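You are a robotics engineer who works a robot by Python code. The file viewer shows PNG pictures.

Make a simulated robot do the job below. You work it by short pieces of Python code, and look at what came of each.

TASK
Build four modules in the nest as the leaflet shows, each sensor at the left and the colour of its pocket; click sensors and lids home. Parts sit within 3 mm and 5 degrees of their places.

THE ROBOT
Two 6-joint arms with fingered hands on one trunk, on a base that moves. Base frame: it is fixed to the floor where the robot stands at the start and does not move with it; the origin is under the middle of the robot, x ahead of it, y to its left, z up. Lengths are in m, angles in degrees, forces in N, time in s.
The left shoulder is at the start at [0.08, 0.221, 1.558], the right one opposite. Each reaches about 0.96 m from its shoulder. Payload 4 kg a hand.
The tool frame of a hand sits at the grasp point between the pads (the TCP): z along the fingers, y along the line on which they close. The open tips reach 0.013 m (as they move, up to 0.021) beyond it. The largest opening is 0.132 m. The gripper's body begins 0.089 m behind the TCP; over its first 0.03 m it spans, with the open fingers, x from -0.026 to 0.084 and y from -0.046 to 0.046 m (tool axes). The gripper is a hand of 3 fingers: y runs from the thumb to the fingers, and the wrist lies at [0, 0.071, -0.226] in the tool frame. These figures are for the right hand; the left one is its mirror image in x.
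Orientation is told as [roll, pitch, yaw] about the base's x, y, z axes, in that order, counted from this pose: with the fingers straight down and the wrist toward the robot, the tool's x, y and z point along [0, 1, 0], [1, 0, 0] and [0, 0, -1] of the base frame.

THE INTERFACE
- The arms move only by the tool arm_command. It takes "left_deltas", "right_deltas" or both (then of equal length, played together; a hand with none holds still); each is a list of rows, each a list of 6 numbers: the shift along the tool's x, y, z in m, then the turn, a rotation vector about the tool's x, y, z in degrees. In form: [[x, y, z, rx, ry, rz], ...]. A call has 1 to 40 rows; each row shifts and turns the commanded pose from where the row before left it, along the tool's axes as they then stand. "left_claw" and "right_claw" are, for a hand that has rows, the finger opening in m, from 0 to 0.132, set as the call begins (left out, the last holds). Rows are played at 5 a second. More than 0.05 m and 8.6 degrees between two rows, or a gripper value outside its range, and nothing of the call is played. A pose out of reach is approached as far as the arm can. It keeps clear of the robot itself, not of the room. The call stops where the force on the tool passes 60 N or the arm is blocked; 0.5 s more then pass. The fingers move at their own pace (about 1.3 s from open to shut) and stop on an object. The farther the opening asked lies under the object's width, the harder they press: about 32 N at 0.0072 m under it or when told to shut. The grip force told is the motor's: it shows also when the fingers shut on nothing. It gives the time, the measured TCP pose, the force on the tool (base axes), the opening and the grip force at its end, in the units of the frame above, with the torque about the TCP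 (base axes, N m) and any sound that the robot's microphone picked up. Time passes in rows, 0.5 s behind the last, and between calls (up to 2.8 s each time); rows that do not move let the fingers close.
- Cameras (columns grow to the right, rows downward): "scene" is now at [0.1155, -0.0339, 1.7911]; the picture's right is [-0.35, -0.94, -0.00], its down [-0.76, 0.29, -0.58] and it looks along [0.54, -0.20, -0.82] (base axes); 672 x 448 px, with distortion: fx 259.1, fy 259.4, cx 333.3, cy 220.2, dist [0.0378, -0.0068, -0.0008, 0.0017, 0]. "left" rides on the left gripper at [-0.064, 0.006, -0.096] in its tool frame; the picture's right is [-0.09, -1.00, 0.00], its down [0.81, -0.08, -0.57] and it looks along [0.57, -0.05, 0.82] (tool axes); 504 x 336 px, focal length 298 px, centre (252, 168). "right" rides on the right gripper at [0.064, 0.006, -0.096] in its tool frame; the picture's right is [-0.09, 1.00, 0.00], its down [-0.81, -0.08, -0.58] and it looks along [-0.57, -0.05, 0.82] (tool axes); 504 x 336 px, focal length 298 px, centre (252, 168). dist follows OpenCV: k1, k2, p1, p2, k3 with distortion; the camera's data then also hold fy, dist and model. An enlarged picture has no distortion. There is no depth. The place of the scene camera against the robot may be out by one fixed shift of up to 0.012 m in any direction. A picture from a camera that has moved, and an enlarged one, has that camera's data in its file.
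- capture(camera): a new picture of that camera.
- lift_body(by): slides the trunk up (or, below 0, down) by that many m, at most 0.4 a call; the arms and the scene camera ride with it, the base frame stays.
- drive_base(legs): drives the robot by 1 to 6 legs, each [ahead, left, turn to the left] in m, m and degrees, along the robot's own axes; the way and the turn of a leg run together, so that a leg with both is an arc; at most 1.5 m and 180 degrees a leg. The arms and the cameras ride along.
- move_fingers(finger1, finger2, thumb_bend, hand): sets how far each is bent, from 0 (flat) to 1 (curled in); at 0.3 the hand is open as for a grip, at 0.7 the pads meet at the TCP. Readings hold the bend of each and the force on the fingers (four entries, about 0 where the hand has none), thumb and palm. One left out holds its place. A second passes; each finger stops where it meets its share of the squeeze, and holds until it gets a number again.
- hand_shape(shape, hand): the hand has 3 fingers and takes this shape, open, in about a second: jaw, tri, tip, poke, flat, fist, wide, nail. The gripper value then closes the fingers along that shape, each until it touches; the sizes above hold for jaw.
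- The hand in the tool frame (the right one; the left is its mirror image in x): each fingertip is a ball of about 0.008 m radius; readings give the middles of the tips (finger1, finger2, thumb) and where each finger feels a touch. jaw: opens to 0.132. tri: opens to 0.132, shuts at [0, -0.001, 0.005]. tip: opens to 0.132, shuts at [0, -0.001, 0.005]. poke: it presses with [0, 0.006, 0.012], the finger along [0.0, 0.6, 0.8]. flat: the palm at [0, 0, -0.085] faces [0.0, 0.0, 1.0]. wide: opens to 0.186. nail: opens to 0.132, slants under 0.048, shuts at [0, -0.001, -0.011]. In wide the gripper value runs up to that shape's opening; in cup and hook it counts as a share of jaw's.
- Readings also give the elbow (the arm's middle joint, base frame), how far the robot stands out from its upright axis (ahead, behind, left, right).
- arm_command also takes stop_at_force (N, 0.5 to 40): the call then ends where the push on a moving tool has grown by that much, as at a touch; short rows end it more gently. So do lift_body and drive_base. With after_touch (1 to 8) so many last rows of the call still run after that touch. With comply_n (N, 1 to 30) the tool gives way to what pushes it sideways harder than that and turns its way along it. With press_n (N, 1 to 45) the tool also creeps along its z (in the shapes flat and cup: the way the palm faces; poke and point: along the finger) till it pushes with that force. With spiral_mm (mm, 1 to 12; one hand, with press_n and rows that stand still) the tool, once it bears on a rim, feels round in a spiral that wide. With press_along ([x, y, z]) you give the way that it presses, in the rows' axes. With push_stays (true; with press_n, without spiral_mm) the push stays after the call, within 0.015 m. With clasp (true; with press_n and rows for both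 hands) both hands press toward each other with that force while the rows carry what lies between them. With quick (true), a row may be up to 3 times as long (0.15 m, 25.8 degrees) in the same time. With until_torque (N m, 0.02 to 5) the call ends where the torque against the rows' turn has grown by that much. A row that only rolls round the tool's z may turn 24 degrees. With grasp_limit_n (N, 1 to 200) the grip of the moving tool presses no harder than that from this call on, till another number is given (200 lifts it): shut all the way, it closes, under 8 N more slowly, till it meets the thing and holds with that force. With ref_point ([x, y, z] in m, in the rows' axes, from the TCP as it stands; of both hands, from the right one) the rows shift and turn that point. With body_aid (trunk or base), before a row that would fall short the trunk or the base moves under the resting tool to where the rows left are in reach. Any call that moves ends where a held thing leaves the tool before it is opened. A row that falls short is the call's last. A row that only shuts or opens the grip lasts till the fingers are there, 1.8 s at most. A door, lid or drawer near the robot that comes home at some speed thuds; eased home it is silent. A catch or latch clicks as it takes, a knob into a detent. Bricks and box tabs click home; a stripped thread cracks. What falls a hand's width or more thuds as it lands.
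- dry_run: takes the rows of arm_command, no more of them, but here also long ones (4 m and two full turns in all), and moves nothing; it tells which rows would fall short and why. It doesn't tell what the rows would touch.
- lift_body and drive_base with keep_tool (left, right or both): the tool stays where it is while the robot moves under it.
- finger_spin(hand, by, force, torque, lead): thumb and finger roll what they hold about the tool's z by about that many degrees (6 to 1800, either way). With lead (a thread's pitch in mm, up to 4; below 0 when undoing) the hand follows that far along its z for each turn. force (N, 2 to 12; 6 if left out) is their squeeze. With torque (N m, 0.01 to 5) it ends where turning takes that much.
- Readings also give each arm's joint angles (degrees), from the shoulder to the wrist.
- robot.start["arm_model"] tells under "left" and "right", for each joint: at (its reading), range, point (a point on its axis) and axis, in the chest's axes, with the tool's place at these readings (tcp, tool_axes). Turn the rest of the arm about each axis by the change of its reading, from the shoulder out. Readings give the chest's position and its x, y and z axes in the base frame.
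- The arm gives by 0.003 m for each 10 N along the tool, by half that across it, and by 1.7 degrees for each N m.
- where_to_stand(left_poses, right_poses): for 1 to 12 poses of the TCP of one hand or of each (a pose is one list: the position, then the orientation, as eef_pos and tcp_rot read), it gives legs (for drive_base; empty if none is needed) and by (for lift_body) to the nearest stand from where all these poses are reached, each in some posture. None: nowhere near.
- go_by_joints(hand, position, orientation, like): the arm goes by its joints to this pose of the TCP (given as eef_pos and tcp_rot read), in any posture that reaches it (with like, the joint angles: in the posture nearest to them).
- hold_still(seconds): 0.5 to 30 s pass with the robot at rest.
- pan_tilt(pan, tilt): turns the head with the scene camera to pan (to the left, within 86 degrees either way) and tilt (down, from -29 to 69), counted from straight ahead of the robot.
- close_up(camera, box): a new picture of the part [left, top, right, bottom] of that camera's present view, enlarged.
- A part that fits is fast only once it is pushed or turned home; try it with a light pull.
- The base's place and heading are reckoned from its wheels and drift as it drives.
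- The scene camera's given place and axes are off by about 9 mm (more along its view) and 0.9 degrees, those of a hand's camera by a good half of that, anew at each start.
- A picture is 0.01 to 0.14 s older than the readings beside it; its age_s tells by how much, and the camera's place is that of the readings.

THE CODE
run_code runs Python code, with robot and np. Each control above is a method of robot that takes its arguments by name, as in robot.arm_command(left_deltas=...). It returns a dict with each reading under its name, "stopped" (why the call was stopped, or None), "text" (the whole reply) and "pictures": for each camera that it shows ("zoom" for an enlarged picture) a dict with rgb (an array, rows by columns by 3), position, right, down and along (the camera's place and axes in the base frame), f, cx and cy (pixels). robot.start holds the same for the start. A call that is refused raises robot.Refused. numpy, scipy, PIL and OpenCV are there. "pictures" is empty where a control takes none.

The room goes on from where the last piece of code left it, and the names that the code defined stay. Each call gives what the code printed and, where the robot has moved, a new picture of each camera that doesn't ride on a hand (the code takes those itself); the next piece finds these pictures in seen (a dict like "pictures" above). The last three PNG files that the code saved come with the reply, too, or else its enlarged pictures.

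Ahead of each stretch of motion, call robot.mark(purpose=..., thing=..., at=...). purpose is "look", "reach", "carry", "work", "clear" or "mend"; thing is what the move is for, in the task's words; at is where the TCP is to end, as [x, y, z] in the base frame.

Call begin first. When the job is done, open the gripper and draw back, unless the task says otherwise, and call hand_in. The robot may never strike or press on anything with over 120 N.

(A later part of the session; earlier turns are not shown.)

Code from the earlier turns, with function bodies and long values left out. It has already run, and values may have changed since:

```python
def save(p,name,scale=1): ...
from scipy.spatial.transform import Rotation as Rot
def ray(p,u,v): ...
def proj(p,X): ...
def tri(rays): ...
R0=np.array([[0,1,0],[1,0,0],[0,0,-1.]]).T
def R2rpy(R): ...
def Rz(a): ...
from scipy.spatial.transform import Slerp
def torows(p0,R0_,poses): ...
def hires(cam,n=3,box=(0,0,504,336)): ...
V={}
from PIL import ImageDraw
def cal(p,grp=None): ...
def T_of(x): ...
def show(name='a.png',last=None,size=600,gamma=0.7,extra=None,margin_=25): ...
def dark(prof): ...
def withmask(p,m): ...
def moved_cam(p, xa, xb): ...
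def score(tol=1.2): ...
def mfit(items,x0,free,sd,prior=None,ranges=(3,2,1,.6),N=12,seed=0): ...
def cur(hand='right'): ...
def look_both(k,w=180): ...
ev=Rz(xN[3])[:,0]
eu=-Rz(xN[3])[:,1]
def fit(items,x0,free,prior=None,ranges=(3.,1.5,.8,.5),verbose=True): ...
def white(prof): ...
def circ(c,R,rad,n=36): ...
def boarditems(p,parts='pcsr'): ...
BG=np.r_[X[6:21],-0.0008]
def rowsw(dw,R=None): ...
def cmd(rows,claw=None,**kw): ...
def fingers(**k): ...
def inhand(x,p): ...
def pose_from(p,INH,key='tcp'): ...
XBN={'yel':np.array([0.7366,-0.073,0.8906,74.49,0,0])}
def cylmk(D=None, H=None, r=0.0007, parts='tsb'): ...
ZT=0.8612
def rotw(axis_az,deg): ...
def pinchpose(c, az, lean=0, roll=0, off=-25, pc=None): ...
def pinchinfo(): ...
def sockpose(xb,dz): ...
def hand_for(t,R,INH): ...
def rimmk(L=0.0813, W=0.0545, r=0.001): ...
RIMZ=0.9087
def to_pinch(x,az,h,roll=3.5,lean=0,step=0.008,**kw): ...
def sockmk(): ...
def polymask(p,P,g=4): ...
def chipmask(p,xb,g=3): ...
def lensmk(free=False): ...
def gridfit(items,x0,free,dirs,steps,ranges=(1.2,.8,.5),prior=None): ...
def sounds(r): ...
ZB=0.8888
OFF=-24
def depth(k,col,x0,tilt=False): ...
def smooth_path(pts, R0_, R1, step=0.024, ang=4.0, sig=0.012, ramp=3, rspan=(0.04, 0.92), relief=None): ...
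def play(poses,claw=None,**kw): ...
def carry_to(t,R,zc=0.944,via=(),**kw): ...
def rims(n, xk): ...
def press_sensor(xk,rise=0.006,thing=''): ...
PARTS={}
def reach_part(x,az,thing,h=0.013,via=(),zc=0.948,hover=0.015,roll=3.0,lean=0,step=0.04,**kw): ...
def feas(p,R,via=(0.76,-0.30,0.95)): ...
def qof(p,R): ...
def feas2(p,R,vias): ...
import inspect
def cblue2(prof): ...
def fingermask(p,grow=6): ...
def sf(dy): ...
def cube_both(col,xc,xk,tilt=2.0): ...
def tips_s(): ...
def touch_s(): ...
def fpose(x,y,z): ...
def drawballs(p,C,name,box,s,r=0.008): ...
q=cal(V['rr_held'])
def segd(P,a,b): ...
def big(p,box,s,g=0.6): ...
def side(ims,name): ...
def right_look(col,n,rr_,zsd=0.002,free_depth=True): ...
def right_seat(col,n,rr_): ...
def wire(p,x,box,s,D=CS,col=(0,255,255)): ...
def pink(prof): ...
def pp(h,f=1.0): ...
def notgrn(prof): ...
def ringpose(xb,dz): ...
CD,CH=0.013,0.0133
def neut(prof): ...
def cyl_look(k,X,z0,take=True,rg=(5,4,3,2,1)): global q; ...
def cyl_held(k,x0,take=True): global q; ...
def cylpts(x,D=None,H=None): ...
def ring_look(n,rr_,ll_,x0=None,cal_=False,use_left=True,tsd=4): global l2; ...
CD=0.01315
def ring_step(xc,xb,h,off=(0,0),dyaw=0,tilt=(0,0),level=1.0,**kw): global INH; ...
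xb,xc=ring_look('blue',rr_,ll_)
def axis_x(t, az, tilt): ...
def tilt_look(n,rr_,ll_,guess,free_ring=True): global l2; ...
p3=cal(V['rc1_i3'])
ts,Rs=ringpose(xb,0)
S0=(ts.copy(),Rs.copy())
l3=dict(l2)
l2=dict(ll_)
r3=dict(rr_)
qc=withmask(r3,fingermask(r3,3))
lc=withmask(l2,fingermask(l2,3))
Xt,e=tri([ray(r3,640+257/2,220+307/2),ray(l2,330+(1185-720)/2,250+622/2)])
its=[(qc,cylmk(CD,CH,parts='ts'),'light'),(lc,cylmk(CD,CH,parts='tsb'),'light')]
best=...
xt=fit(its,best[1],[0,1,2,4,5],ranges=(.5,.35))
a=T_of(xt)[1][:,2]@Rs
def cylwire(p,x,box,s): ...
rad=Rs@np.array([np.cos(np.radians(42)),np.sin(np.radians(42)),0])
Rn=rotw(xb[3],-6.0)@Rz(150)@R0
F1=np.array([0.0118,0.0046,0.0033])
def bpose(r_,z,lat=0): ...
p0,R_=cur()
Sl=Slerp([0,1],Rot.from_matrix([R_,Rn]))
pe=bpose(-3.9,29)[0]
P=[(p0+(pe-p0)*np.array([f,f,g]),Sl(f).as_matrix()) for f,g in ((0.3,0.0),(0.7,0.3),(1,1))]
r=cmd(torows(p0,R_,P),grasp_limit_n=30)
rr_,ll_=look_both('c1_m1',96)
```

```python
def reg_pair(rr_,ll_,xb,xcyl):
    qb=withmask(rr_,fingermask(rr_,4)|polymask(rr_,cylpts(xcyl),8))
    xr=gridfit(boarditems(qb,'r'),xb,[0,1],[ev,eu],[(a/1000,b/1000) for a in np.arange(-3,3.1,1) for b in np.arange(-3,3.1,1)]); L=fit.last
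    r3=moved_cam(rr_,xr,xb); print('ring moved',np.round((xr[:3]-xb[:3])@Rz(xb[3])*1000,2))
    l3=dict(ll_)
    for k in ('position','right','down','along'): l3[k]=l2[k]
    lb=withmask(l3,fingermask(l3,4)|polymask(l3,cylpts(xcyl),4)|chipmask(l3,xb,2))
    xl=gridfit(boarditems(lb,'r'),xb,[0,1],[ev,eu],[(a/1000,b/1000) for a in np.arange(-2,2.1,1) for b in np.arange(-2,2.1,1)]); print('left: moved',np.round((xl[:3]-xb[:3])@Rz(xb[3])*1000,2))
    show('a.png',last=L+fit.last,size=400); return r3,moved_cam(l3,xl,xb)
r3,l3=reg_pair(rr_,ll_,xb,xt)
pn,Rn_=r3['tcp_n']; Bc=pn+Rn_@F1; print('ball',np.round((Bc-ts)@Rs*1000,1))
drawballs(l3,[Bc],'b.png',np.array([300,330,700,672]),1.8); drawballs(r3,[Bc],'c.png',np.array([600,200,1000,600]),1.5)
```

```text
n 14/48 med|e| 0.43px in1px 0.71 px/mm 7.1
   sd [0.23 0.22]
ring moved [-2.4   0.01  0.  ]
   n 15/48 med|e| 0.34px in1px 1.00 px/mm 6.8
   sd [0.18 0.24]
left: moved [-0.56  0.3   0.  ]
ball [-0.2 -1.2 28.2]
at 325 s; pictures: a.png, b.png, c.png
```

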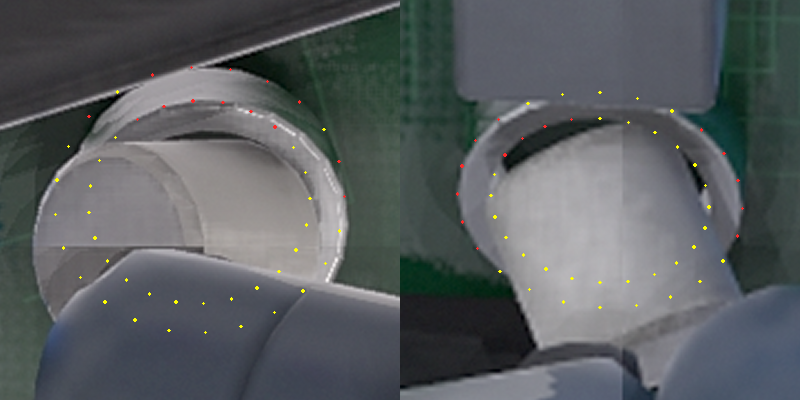

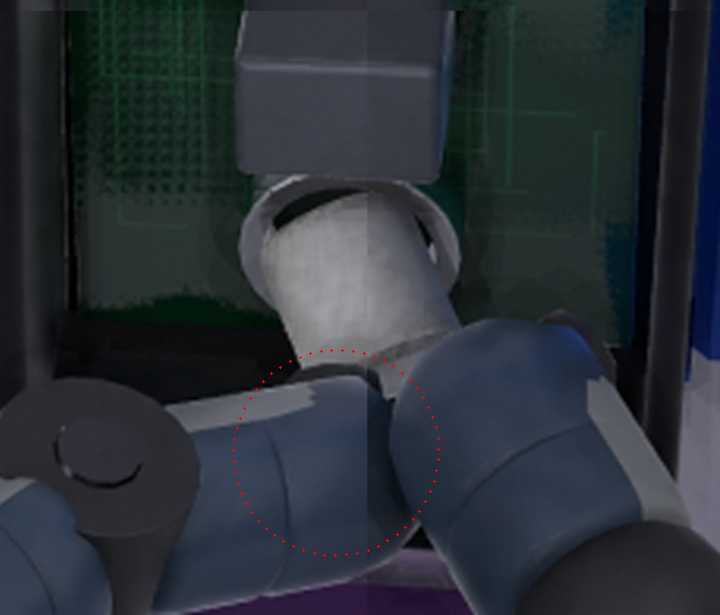

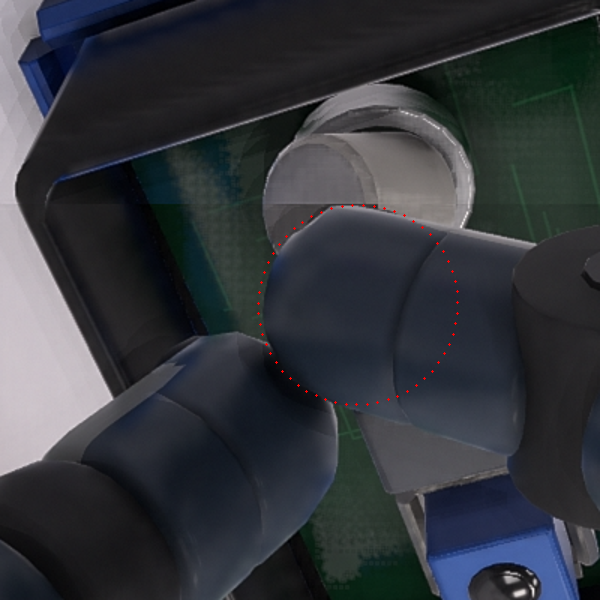

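```python
p0,R_=cur(); B0=ts+Rs@np.array([-2.7,-1.3,28.5])/1000
def bp(r_,z,lat=0): return p0+(ts+rad*r_/1000+np.cross([0,0,1],rad)*lat/1000+[0,0,z/1000]-B0),R_
P=[bp(*a) for a in ((-4.1,26.8),(-4.1,25.0),(-3.2,24.8),(-2.2,24.7),(-1.1,24.3),(0,23.7),(0.9,23.0),(1.7,22.4),(2.5,21.8))]
robot.mark(purpose='mend',thing='white cylinder',at=[float(a) for a in P[-1][0]])
r=cmd(torows(p0,R_,P),stop_at_force=4); print(tips_s(),touch_s(),sounds(r))
rr_,ll_=look_both('c1_m2',96); side([big(rr_,(600,200,1000,600),1.8),big(ll_,(300,230,700,630),1.8)],'b.png')
```

```text
t 327.4 stopped None | pos [0.6706, 0.0632, 0.9147] rot [-1.5, 6.0, 149.8] F [0.2, -0.3, -0.1] open 0.0012 grip 0.0 q [-65.2, 4.8, 0.0, 77.6, -45.3, -90.4, -76.8]
  extra {"right joints allow a turn about the tool's z of": [60.0, -80.0]}
  tips [[0.0112, 0.0044, 0.0021], [-0.0118, 0.1016, -0.0116], [0.0004, -0.0068, 0.0027]] ff [0.0, 0.0, 0.0, 0.0, 0.1, 0.0]
[[  2.5   0.8  23.4]
 [  9.9 -12.8  24.2]] [] []
at 327 s; pictures: scene, b.png
```

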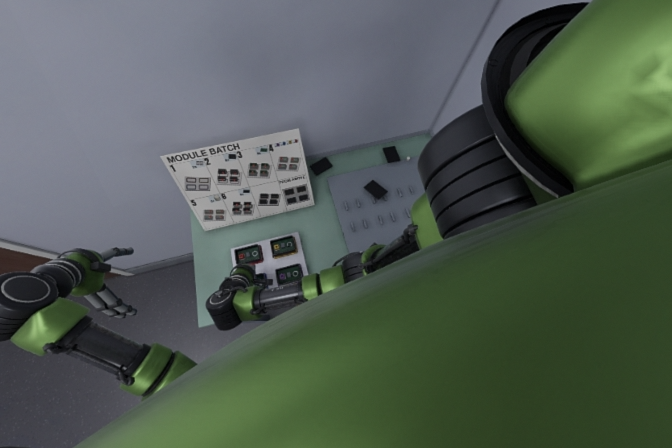

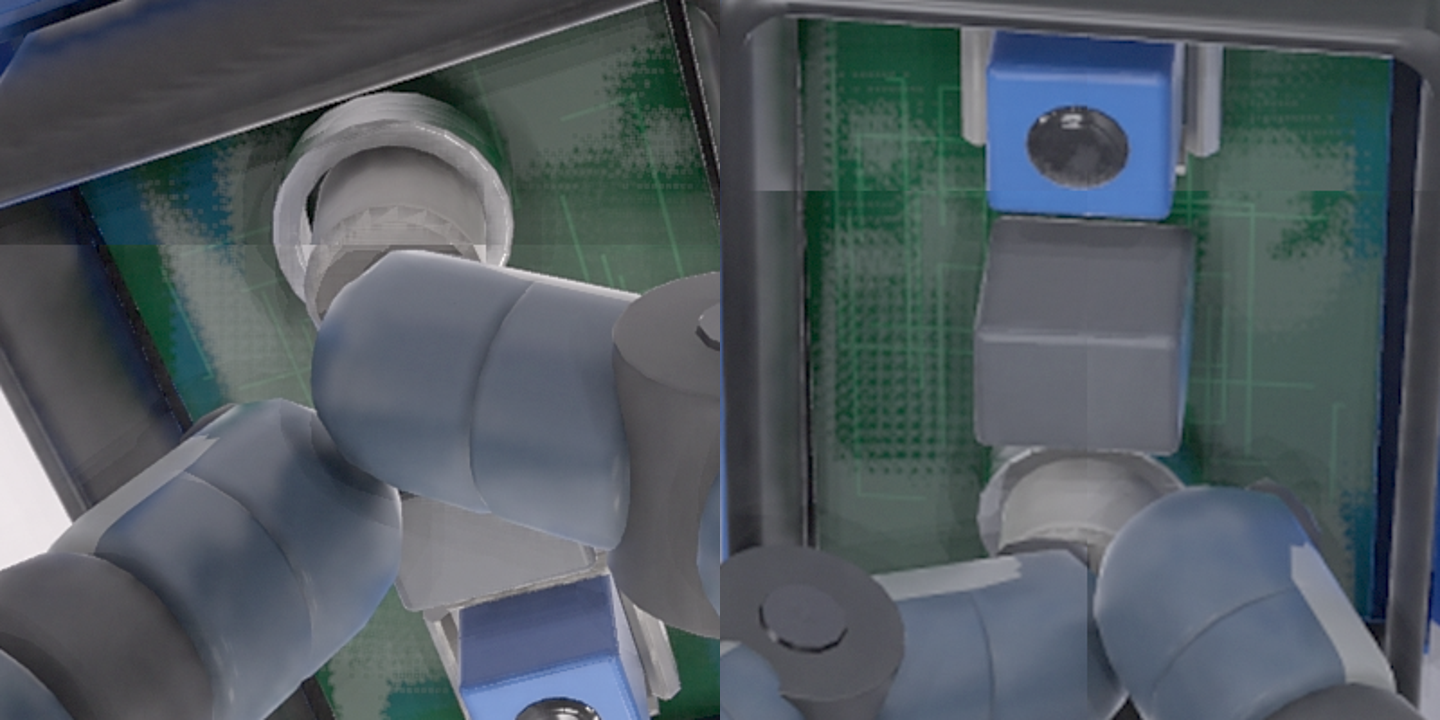

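```python
p0,R_=cur(); robot.mark(purpose='clear',thing='white cylinder',at=[float(a) for a in p0+[0,0,0.026]])
Ru=rotw(145-90,2.5)@Rz(145)@R0; Sl=Slerp([0,1],Rot.from_matrix([R_,Ru]))
r=cmd(torows(p0,R_,[(p0+[0,0,0.007],R_),(p0+[-0.001,-0.001,0.018],Sl(0.5).as_matrix()),(p0+[-0.003,-0.003,0.026],Ru)])); r=fingers(finger1=0.635,thumb_bend=0.645)
def cyl_seat(n,k):
    global rr_,ll_
    rr_,ll_=look_both(k,108); x0=np.r_[ringpose(XBN[n],0)[0],0,0,0]; x0[2]=ZB
    qb=withmask(rr_,fingermask(rr_,4)); xb0=np.r_[XBN[n][:2],ZB,XBN[n][3],0,0]
    lens=lambda xb: np.r_[sockpose(xb,0)[0],xb[3],0,0]
    xl=gridfit([(qb,lensmk(),dark)],lens(xb0),[0,1],[ev,eu],[(a/1000,b/1000) for a in np.arange(-4,4.1,1) for b in np.arange(-3,3.1,1)]); xb0[:2]+=(xl-lens(xb0))[:2]
    x0=np.r_[ringpose(xb0,0)[0],0,0,0]
    xr=mfit([(qb,cylmk(CD,CH,parts='t'),'light')],x0,[0,1],{0:.001,1:.001},N=8,ranges=(2,1,.6,.4))
    qb=withmask(rr_,fingermask(rr_,4)|polymask(rr_,cylpts(np.r_[xr[:2],ZB+0.0049,0,0,0],H=CH-0.0049),2))
    xb=mfit(boarditems(qb,'r'),xb0,[0,1],{0:.0007,1:.0007},N=8,ranges=(1.2,.8,.5)); ts,Rs=ringpose(xb,0); print('top against the ring',np.round((xr[:3]-ts)@Rs*1000,2))
    S=globals(); S['S0']=(ts,Rs); u,v=proj(rr_,ts+[0,0,.008])[0].astype(int); u2,v2=proj(ll_,ts+[0,0,.008]-ev*0.003)[0].astype(int)
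    side([cylwire(rr_,np.r_[ts,0,0,0],np.array([u-110,v-110,u+110,v+110]),2.5),big(rr_,np.array([u-110,v-110,u+110,v+110]),2.5,0.8),big(ll_,np.array([u2-110,v2-110,u2+110,v2+110]),2.5,0.8)],'b.png'); return xb
xb=cyl_seat('blue','c1_s')
```

```text
t 328.4 stopped None | pos [0.6702, 0.0613, 0.9405] rot [-0.3, -2.4, 144.7] F [0.2, 0.2, 0.2] open 0.0012 grip 0.1 q [-60.6, 4.2, 0.0, 84.7, -37.1, -95.1, -81.0]
  extra {"right joints allow a turn about the tool's z of": [40.0, -80.0]}
  tips [[0.0112, 0.0044, 0.0021], [-0.0118, 0.1016, -0.0116], [0.0004, -0.0068, 0.0027]] ff [0.0, 0.0, 0.0, 0.1, 0.0, 0.0]
t 329.2 stopped None | pos [0.6701, 0.0612, 0.9406] rot [-0.3, -2.4, 144.7] F [0.0, 0.3, -0.1] open 0.0248 grip 0.0 q [-60.6, 4.2, 0.0, 84.7, -37.2, -95.1, -81.0]
  extra {'left_mean force': [-0.09, 0.08, -0.02], 'right_mean force': [0.04, -0.16, -0.13]}
  tips [[0.012, 0.0193, 0.0053], [-0.0118, 0.1016, -0.0116], [-0.0006, -0.0194, 0.0034]] bend [0.63, 0.03, 0.64] ff [0.1, 0.1, 0.0, 0.0, 0.0, 0.0]
   n 27/28 med|e| 0.48px in1px 1.00 px/mm 5.5
   sd [0.16 0.16]
  best 13
   n 14/16 med|e| 0.06px in1px 0.93 px/mm 6.3
   sd [0.16 0.14]
  best 22
   n 27/48 med|e| 0.56px in1px 0.70 px/mm 6.1
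   sd [0.15 0.16]
top against the ring [0.67 0.3  0.  ]
at 329 s; pictures: scene, b.png
```

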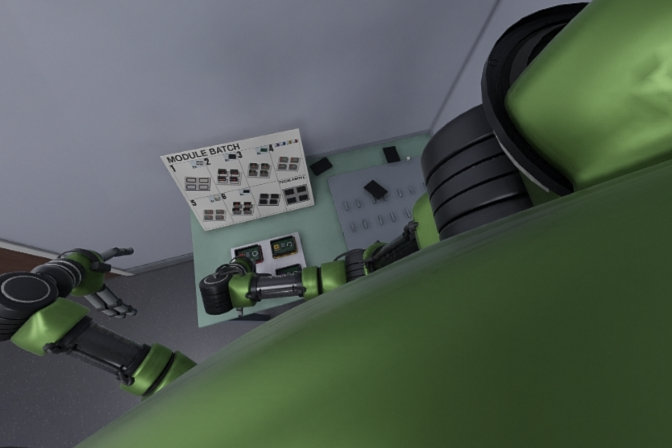

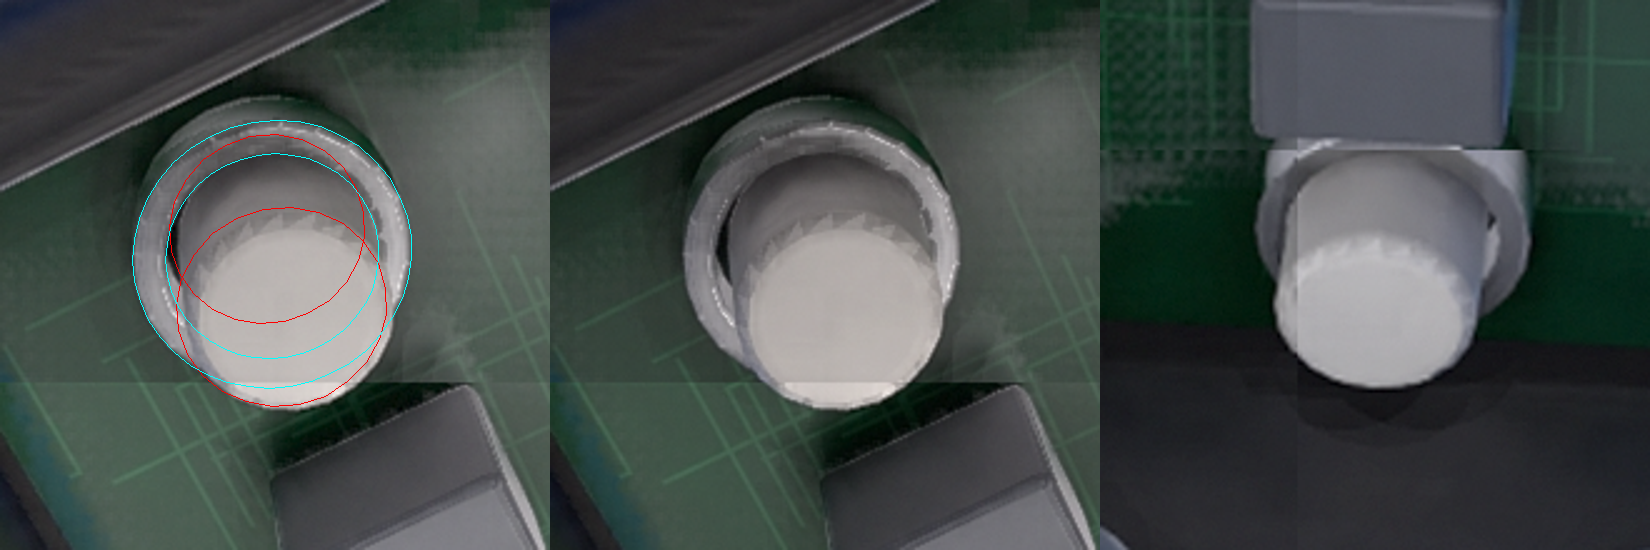

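```python
XBN['blue'][:2]=xb[:2]
ts,Rs=ringpose(xb,0); x0=np.r_[ts+Rs@np.array([.0004,.0003,0]),xb[3],0,0]
qc=withmask(rr_,fingermask(rr_,3)); 
xr=fit([(qc,cylmk(CD,CH,parts='t'),'light')],x0,[0,1],ranges=(1,.6,.4))
lb=withmask(ll_,polymask(ll_,cylpts(np.r_[ts+[0,0,.0049]-ev*.003,0,0,0],H=CH-0.0049),3)|chipmask(ll_,np.r_[xb[:3]-ev*0.003,xb[3:]],1))
xl=gridfit(boarditems(lb,'r'),xb,[0,1],[ev,eu],[(a/1000,b/1000) for a in range(-6,3,1) for b in (-2,-.5,1)]); L2=fit.last; l2=moved_cam(ll_,xl,xb); print(np.round((xl[:3]-xb[:3])@Rs*1000,2))
x=fit([(qc,cylmk(CD,CH,parts='t'),'light'),(l2,cylmk(CD,CH,parts='t'),'light')],xr,[0,1,2],ranges=(1.5,1,.6,.4)); print(np.round((x[:3]-ts)@Rs*1000,2)); show('a.png',last=L2+fit.last,size=450)
print(feas2(*pinchpose(PARTS['c2'][:3]+[0,0,.013],88,0,3,off=OFF),[(0.62,-0.15)]))
```

```text
n 14/16 med|e| 0.06px in1px 0.93 px/mm 6.3
   sd [0.16 0.14]
   n 12/48 med|e| 0.22px in1px 0.92 px/mm 6.0
   sd [0.17 0.37]
[-1.85 -0.8   0.  ]
   n 14/16 med|e| 0.08px in1px 0.93 px/mm 6.3
   n 16/16 med|e| 0.12px in1px 1.00 px/mm 6.1
   sd [0.11 0.11 0.15]
[0.49 0.35 0.37]
ok
at 329 s; pictures: scene, a.png
```

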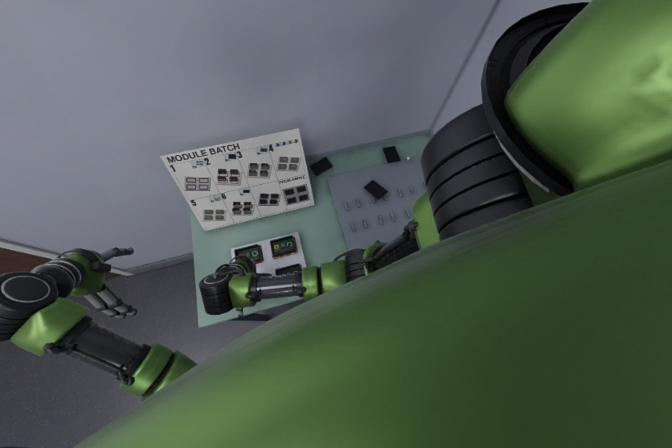

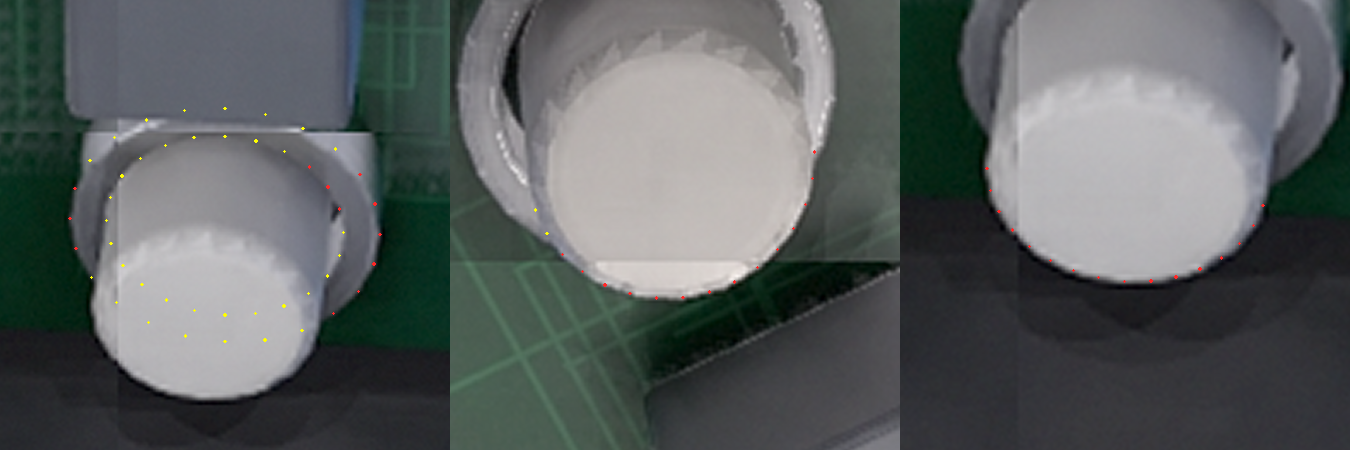

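```python
xs=PARTS['c2'].copy()
r=reach_part(xs,77,'white cylinder',via=[(0.62,-0.15)],hover=0.017); print(r and r['stopped'])
if r:
    V['rc2_h']=hires('right',3); save(V['rc2_h'],'b.png',0.7); xs=cyl_look('c2_h',xs,ZT,take=False)
```

```text
rows 17 ik ((np.float64(-0.1), 5, 11), array([ -2., -38.,   0., 110., -25., -99., -45.]))
t 333.9 stopped None | pos [0.51, -0.3043, 0.8955] rot [1.2, -2.5, 52.9] F [-0.9, 0.4, 0.2] open 0.0248 grip 0.0 q [-4.0, -38.8, 0.0, 110.1, -25.0, -99.5, -43.0]
  extra {"right joints allow a turn about the tool's z of": [40.0, -80.0]}
  tips [[0.012, 0.0193, 0.0053], [-0.0118, 0.1016, -0.0116], [-0.0006, -0.0194, 0.0034]] ff [0.0, 0.0, 0.1, 0.0, 0.0, 0.0]
None
  best 46
   n 48/48 med|e| 0.18px in1px 0.96 px/mm 6.9
   sd [0.23 0.19]
   n 48/48 med|e| 0.61px in1px 1.00 px/mm 6.9
   sd [0.11 0.09]
[ 0.5052 -0.2994  0.8612  0.      0.      0.    ] pinch centre (along,across,up) [ 0.6 -0.9 29. ] by size [ 0.7 -0.2 30.4]
at 334 s; pictures: scene, b.png, a.png
```

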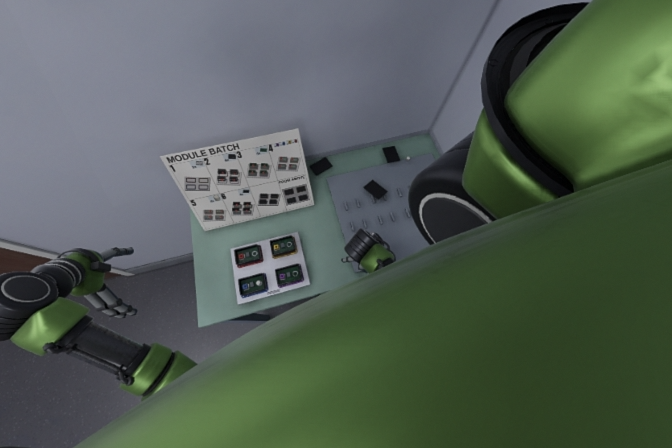

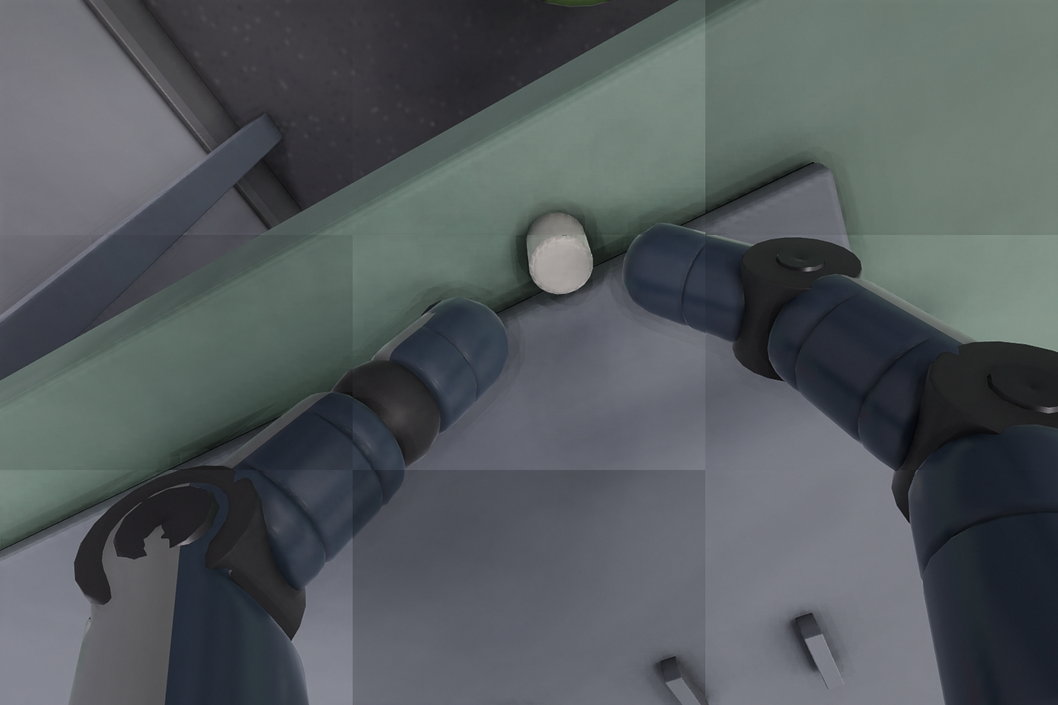

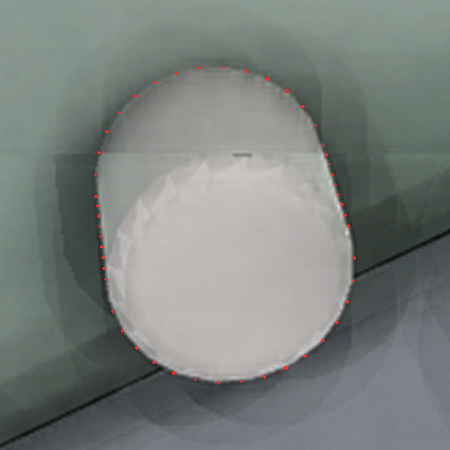

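```python
pG,RG=pinchpose(np.r_[xs[:2],xs[2]+0.0124],77,0,3.0,off=OFF)
robot.mark(purpose='reach',thing='white cylinder',at=[float(a) for a in pG])
r=to_pinch(xs,77,0.0124,roll=3.0,grasp_limit_n=5); print(r and r['stopped'])
xs=cyl_look('c2_d',xs,ZT)
```

```text
right rows 3 ik (np.float64(16.9), 5, 0) [ -2. -38.   0. 106. -26. -96. -44.]
t 334.9 stopped None | pos [0.5104, -0.3034, 0.8794] rot [1.2, -3.0, 52.9] F [-0.7, 0.0, -0.3] open 0.0248 grip 0.1 q [-3.1, -37.9, 0.0, 106.8, -24.8, -96.7, -42.7]
  extra {"right joints allow a turn about the tool's z of": [40.0, -80.0]}
  err mm [1.4 2.5 0.3] deg [ 0.24 -0.21  0.05]
None
  best 43
   n 48/48 med|e| 0.25px in1px 0.90 px/mm 7.6
   sd [0.24 0.19]
   n 48/48 med|e| 0.49px in1px 1.00 px/mm 7.6
   sd [0.1  0.08]
[ 0.5061 -0.2974  0.8612  0.      0.      0.    ] pinch centre (along,across,up) [ 0.7 -0.4 12.7] by size [ 0.8  0.1 13.5]
at 335 s; pictures: scene, a.png
```

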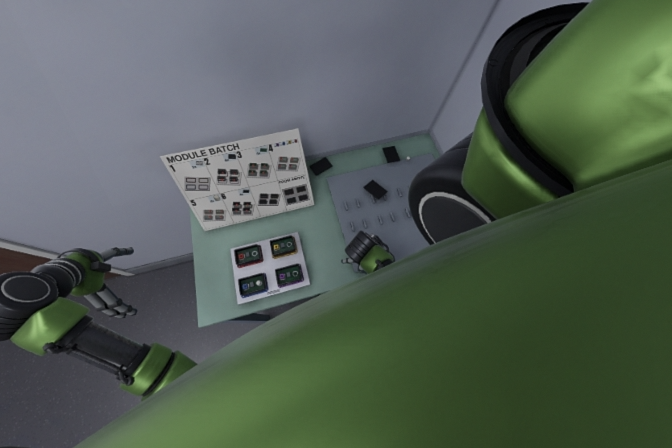

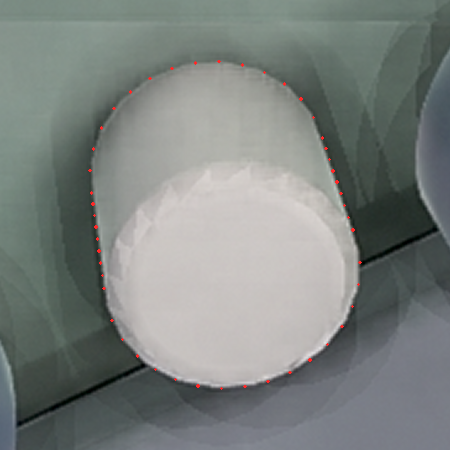

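```python
r=fingers(finger1=0.715,thumb_bend=0.695); pinchinfo()
x0=xs.copy(); x0[3]=77-90
x=cyl_held('c2_held',x0)
```

```text
t 336.2 stopped None | pos [0.5101, -0.3035, 0.8795] rot [1.2, -3.0, 52.9] F [-0.2, 0.0, 0.3] open 0.0118 grip 2.2 q [-3.1, -37.9, 0.0, 106.8, -24.9, -96.7, -42.7]
  extra {'left_mean force': [0.04, 0.06, -0.12], 'right_mean force': [-0.14, 0.1, 0.2], 'right_touch': [[0.0073, 0.0074, 0.0065], None, [0.0027, -0.0042, 0.0059]]}
  tips [[0.0126, 0.0124, 0.0056], [-0.0118, 0.1016, -0.0116], [0.0007, -0.012, 0.0052]] bend [0.67, 0.03, 0.7] ff [2.0, 0.0, 0.0, 0.0, 2.3, 0.0]
D 27.2 ff 2.0,2.3 contacts below the tips 1.0 0.6
  best 23
   n 31/48 med|e| 0.72px in1px 0.65 px/mm 7.6
   sd [0.26 0.3 ]
  best 29
   n 29/48 med|e| 0.13px in1px 1.00 px/mm 7.6
   sd [0.17 0.2  1.63 1.52]
[  0.5063  -0.2979   0.8612 -13.       1.2137  -0.4133] pinch centre [ 1.   0.2 12.8] by size [ 1.   0.3 13. ] [ 1.3 -0.1] tips [[13.0, 2.3, 13.0], [-14.1, 1.4, 11.9]]
at 336 s; pictures: scene, a.png
```

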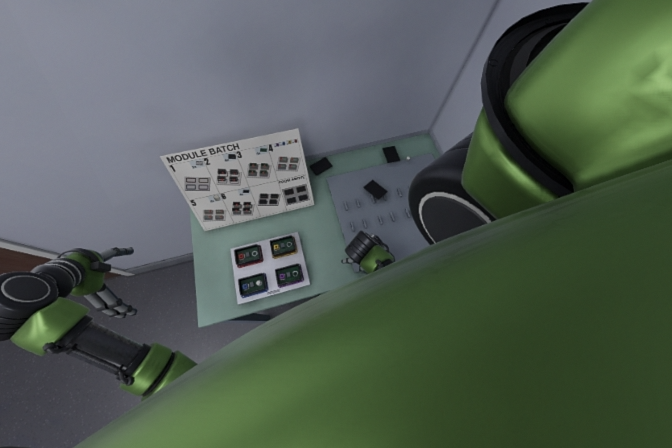

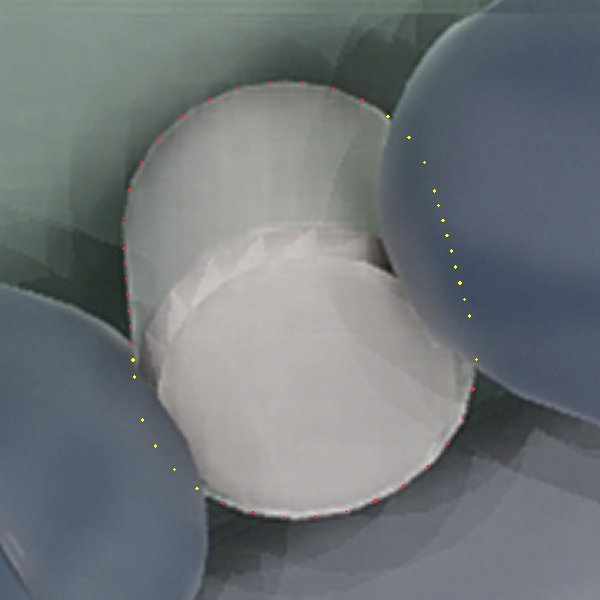

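```python
xh=np.r_[x[:4],0,0]; INH=inhand(xh,q)
def carry_ring(n,via=(),h=0.015,yaw=164.5,**kw):
    ts,_=ringpose(XBN[n],h); dy=yaw-R2rpy(cur()[1])[2]; Rs=Rz(xh[3]+dy); pt,Rt=hand_for(ts,Rs,INH)
    robot.mark(purpose='carry',thing='white cylinder',at=[float(a) for a in pt])
    r=carry_to(ts,Rs,via=via,**kw); print(r and r['stopped']); pinchinfo(); return r
r=carry_ring('red',via=[(0.62,-0.16)])
if r and not r['stopped']:
    rr_,ll_=look_both('c2_i1',108); xb,xc=ring_look('red',rr_,ll_); save(ll_,'b.png')
```

```text
target [0.7672 0.0274 0.9216] [  1.2  -3.  164.5] 43(j5,el79)
rows 34 ik ((np.float64(3.6), 5, 8), array([ -45.,    7.,    0.,   79.,  -35.,  -72., -108.]))
t 344.2 stopped None | pos [0.7677, 0.0259, 0.9209] rot [1.0, -3.5, 164.4] F [0.0, 0.4, 0.3] open 0.0115 grip 2.5 q [-45.6, 6.2, 0.0, 79.0, -35.1, -72.5, -107.8]
  extra {'right_touch': [[0.0081, 0.0083, 0.0057], None, [0.0028, -0.0033, 0.0053]], "right joints allow a turn about the tool's z of": [90.0, -50.0]}
  tips [[0.0126, 0.0124, 0.0056], [-0.0118, 0.1016, -0.0116], [0.0006, -0.0111, 0.0052]] ff [2.4, 0.0, 0.1, 0.1, 2.4, 0.0]
None
D 26.4 ff 2.4,2.4 contacts below the tips 0.2 -0.0
  best 25
   n 25/48 med|e| 0.27px in1px 1.00 px/mm 7.6
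   sd [0.14 0.11]
   n 21/48 med|e| 0.34px in1px 0.81 px/mm 6.7
   sd [0.16 0.16]
ring moved [ 2.14 -0.08  0.  ] expected (array([-2.05, -1.01, 14.96]), array([ 0.4, -0.2])) right only (array([-1.82, -0.46, 14.96]), array([ 0.4, -0.2]))
   n 31/48 med|e| 0.17px in1px 1.00 px/mm 6.0
   sd [0.11 0.17]
   n 33/48 med|e| 0.26px in1px 0.97 px/mm 6.0
   sd [0.09 0.14]
left sees it at [-3.28  0.04  0.  ]
   n 32/48 med|e| 0.27px in1px 1.00 px/mm 6.2
   sd [0.12 0.17]
crossed (array([-1.3 , -0.38, 14.01]), array([ 0.4, -0.2])) miss [-0.01  0.05 -0.  ]
  best 57
   n 27/48 med|e| 0.12px in1px 1.00 px/mm 7.5
   n 30/48 med|e| 0.12px in1px 1.00 px/mm 6.1
   sd [0.13 0.18 0.1  1.27 1.52]
BOTH (array([-1.37, -0.53, 14.03]), array([-1. ,  0.5])) middle [-1.31 -0.42 20.68]
tips [[-9.4, 9.8, 28.0], [2.5, -13.7, 26.8]]
at 344 s; pictures: scene, a.png, b.png
```

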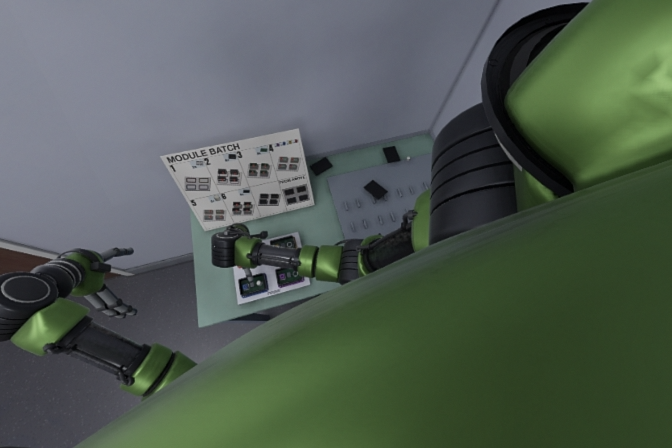

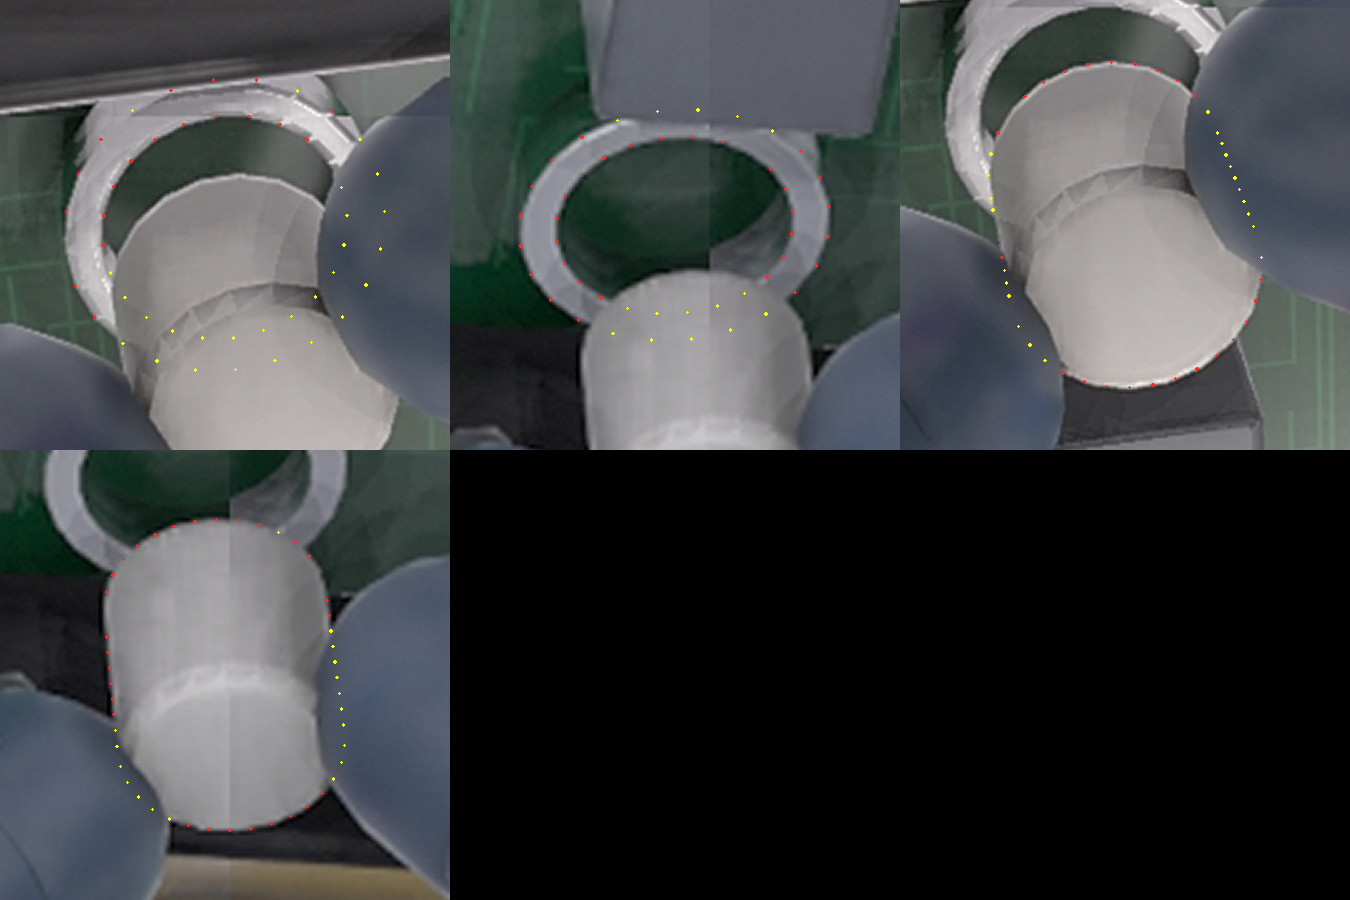

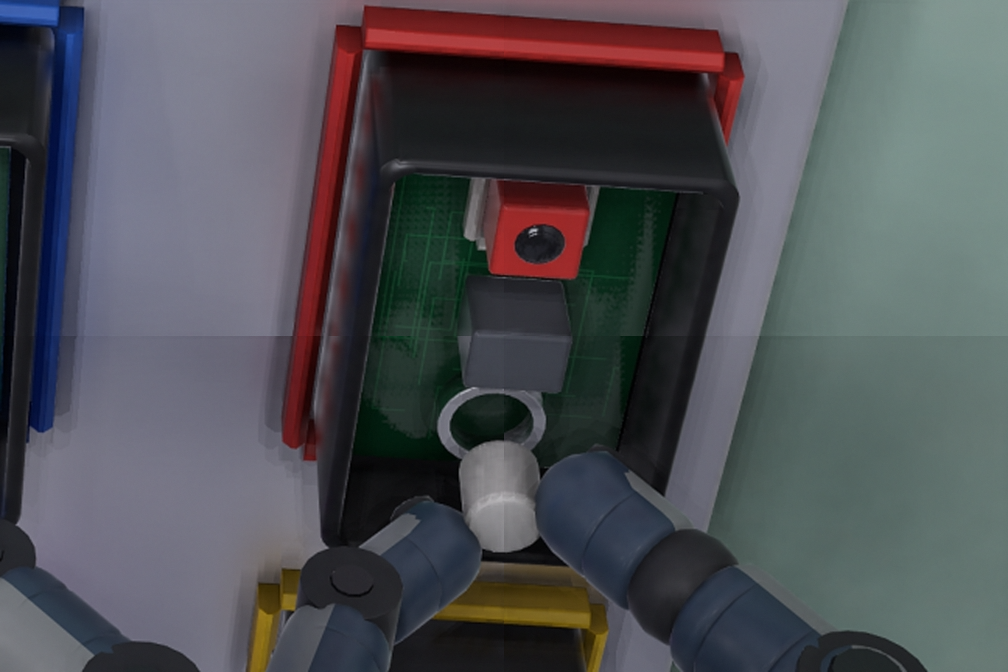

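```python
def ringmk2():
    def mk(x,cam):
        t,R=T_of(x); c=t+R@np.array([BG[11],0,BG[14]]); cl=R.T@(cam-c); a0=np.arctan2(cl[1],cl[0])
        ai=a0+np.radians(np.linspace(-85,85,24)); ao=a0+np.radians(np.r_[np.linspace(80,130,9),np.linspace(-130,-80,9)])
        def fn(x):
            t,R=T_of(x); c=t+R@np.array([BG[11],0,BG[14]]); o=[]
            for a,r_,s in ((ai,BG[13],-1),(ao,BG[12],1)):
                n=np.c_[np.cos(a),np.sin(a),0*a]@R.T; T=np.c_[-np.sin(a),np.cos(a),0*a]@R.T; o.append((c+n*r_,T,s*n))
            return tuple(np.vstack([a[i] for a in o]) for i in range(3))
        return fn
    return mk
_ri=lambda p:[(p,ringmk2(),white)]
src=inspect.getsource(ring_look).replace("boarditems(qb,'r')","_ri(qb)").replace("boarditems(lb,'r')","_ri(lb)")
exec(src)
def walls(xb):
    # the mouth of the housing against the ring, from the outer rim edges in the right picture
    m=withmask(rr_,fingermask(rr_,5)); x0=np.r_[xb[:2],RIMZ,74.58,0,0]
    xr=mfit([(m,rimmk(),dark)],x0,[0,1,3],{0:.0015,1:.0015},prior={3:(74.58,.7)},N=8,ranges=(2,1,.6)); d=(xr[:3]-ringpose(xb,0)[0])@Rz(xr[3])*1000
    print('walls: right',round(d[0]-38.15,1),'front',round(d[1]+24.75,1),'back',round(d[1]-24.75,1)); return xr
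xb,xc=ring_look('red',rr_,ll_); xr=walls(xb); show('b.png',size=700)
ts,Rs=ringpose(xb,0); 
```

```text
best 25
   n 25/48 med|e| 0.27px in1px 1.00 px/mm 7.6
   sd [0.14 0.11]
   n 30/42 med|e| 0.32px in1px 0.87 px/mm 6.8
   sd [0.13 0.14]
ring moved [ 2.16 -0.06  0.  ] expected (array([-2.07, -1.03, 14.96]), array([ 0.4, -0.2])) right only (array([-1.84, -0.49, 14.96]), array([ 0.4, -0.2]))
   n 41/42 med|e| 0.25px in1px 1.00 px/mm 6.0
   sd [0.1  0.15]
   n 41/42 med|e| 0.25px in1px 1.00 px/mm 6.0
   sd [0.08 0.13]
left sees it at [-3.34  0.01  0.  ]
   n 32/48 med|e| 0.27px in1px 1.00 px/mm 6.2
   sd [0.12 0.17]
crossed (array([-1.29, -0.4 , 13.97]), array([ 0.4, -0.2])) miss [-0.01  0.04 -0.  ]
  best 57
   n 27/48 med|e| 0.13px in1px 1.00 px/mm 7.5
   n 30/48 med|e| 0.14px in1px 1.00 px/mm 6.1
   sd [0.13 0.18 0.1  1.28 1.53]
BOTH (array([-1.37, -0.55, 13.98]), array([-0.9,  0.6])) middle [-1.31 -0.44 20.63]
tips [[-9.5, 9.8, 28.0], [2.5, -13.7, 26.8]]
  best 49
   n 63/104 med|e| 0.36px in1px 0.76 px/mm 6.5
   sd [0.11 0.17 0.26]
walls: right -13.9 front 25.5 back -24.0
at 344 s; pictures: a.png, b.png
```

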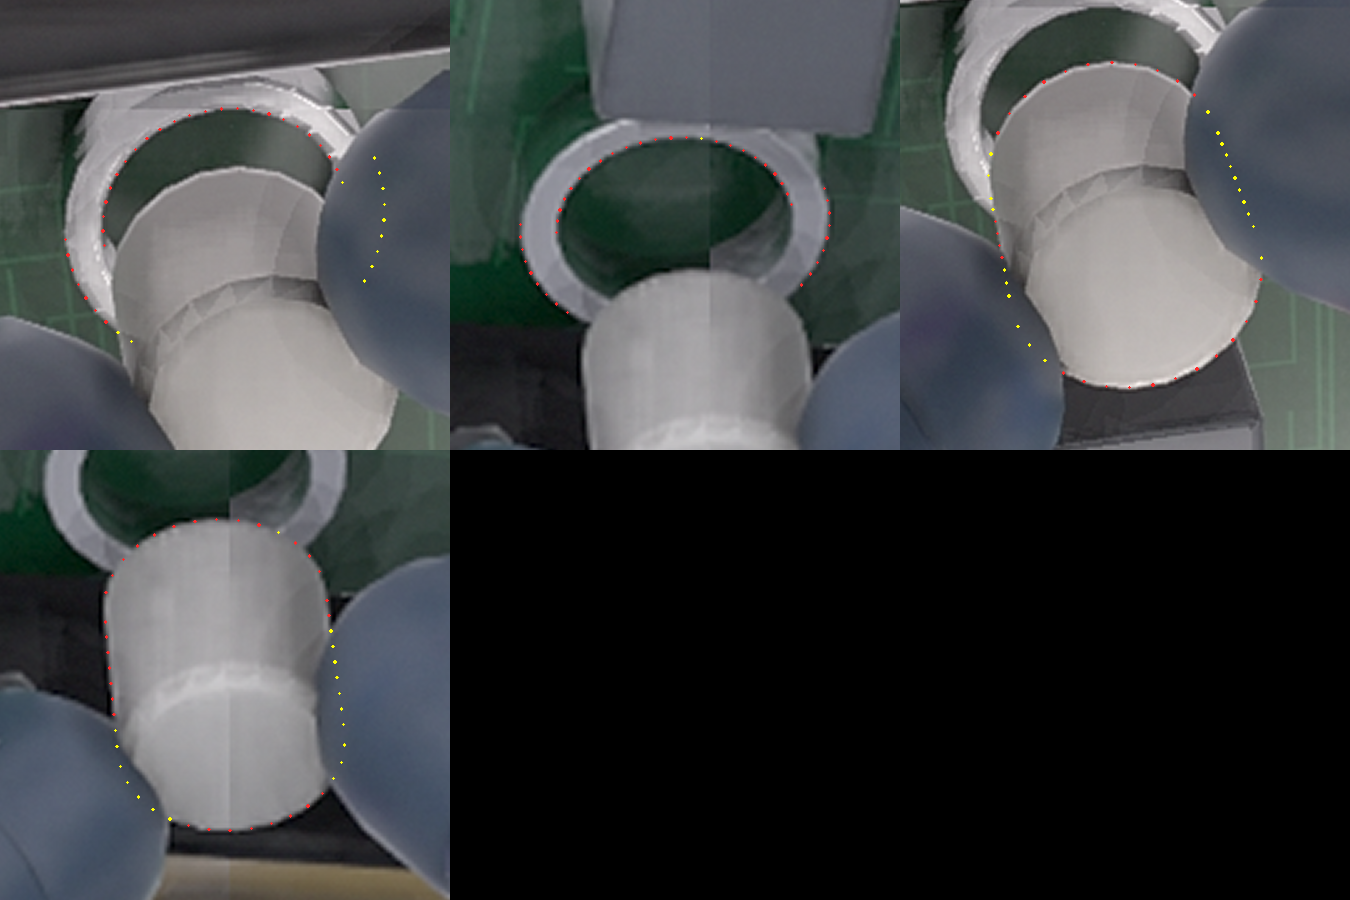

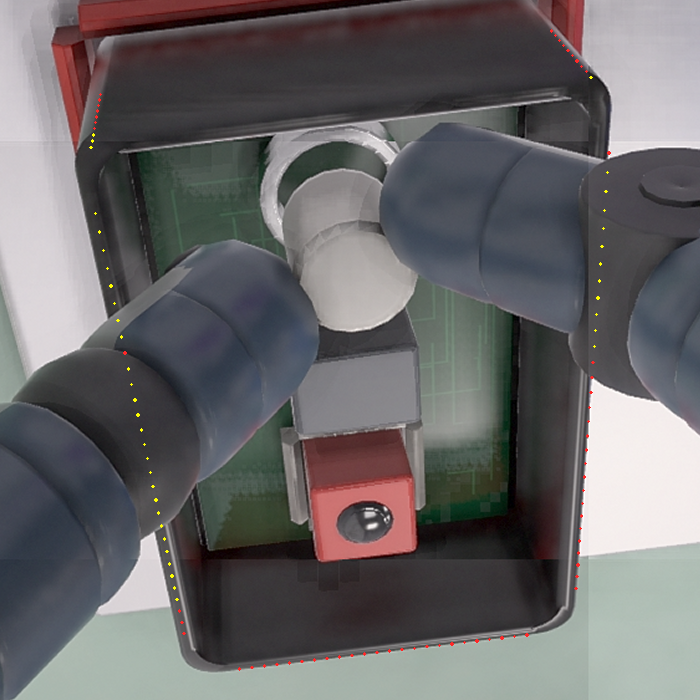

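```python
XBN['red'][:2]=xb[:2]
r=ring_step(xc,xb,0.0108,off=(0.0007,0.0004),dyaw=-8,tilt=(-4.0,0),grasp_limit_n=1.2); pinchinfo()
rr_,ll_=look_both('c2_i2',96); x0=pose_from(rr_,INH); x0[4:6]=0; x0[:3]-=Rs@np.array([.0007,.0004,0]); xb,xc=ring_look('red',rr_,ll_,x0=x0)
```

```text
move [ 1.47  1.37 -3.  ]
t 344.9 stopped None | pos [0.7659, 0.0282, 0.9168] rot [0.1, -0.4, 156.6] F [-0.4, 0.2, -0.3] open 0.0125 grip 0.5 q [-47.7, 6.7, 0.0, 77.3, -39.6, -76.1, -97.4]
  extra {'right_touch': [[0.0072, 0.0066, 0.0067], None, [0.002, -0.005, 0.006]], "right joints allow a turn about the tool's z of": [90.0, -60.0]}
  tips [[0.0119, 0.0117, 0.0065], [-0.0118, 0.1016, -0.0116], [-0.0003, -0.0122, 0.0042]] ff [1.2, 0.0, 0.1, 0.0, 1.1, 0.0]
D 26.9 ff 1.2,1.1 contacts below the tips 0.8 1.2
  best 27
   n 27/48 med|e| 0.37px in1px 0.96 px/mm 7.5
   sd [0.12 0.11]
   n 29/42 med|e| 0.22px in1px 1.00 px/mm 7.0
   sd [0.12 0.13]
ring moved [ 0.42 -1.59  0.  ] expected (array([ 0.55, -0.11, 10.27]), array([0., 0.])) right only (array([ 0.89, -0.13, 10.27]), array([0., 0.]))
   n 24/42 med|e| 0.15px in1px 1.00 px/mm 6.7
   sd [0.13 0.18]
   n 39/42 med|e| 0.30px in1px 1.00 px/mm 6.7
   sd [0.09 0.13]
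left sees it at [-3.68  1.55  0.  ]
   n 35/48 med|e| 0.22px in1px 0.97 px/mm 6.9
   sd [0.11 0.15]
crossed (array([ 0.77, -0.12, 10.48]), array([0., 0.])) miss [-0.  0. -0.]
  best 62
   n 29/48 med|e| 0.14px in1px 0.97 px/mm 7.5
   n 35/48 med|e| 0.15px in1px 0.97 px/mm 6.9
   sd [0.13 0.18 0.09 1.21 1.49]
BOTH (array([ 0.64, -0.18, 10.47]), array([-0.4,  1.1])) middle [ 0.77 -0.13 17.12]
tips [[-4.9, 11.6, 22.7], [3.9, -13.7, 24.9]]
at 345 s; pictures: scene, a.png
```

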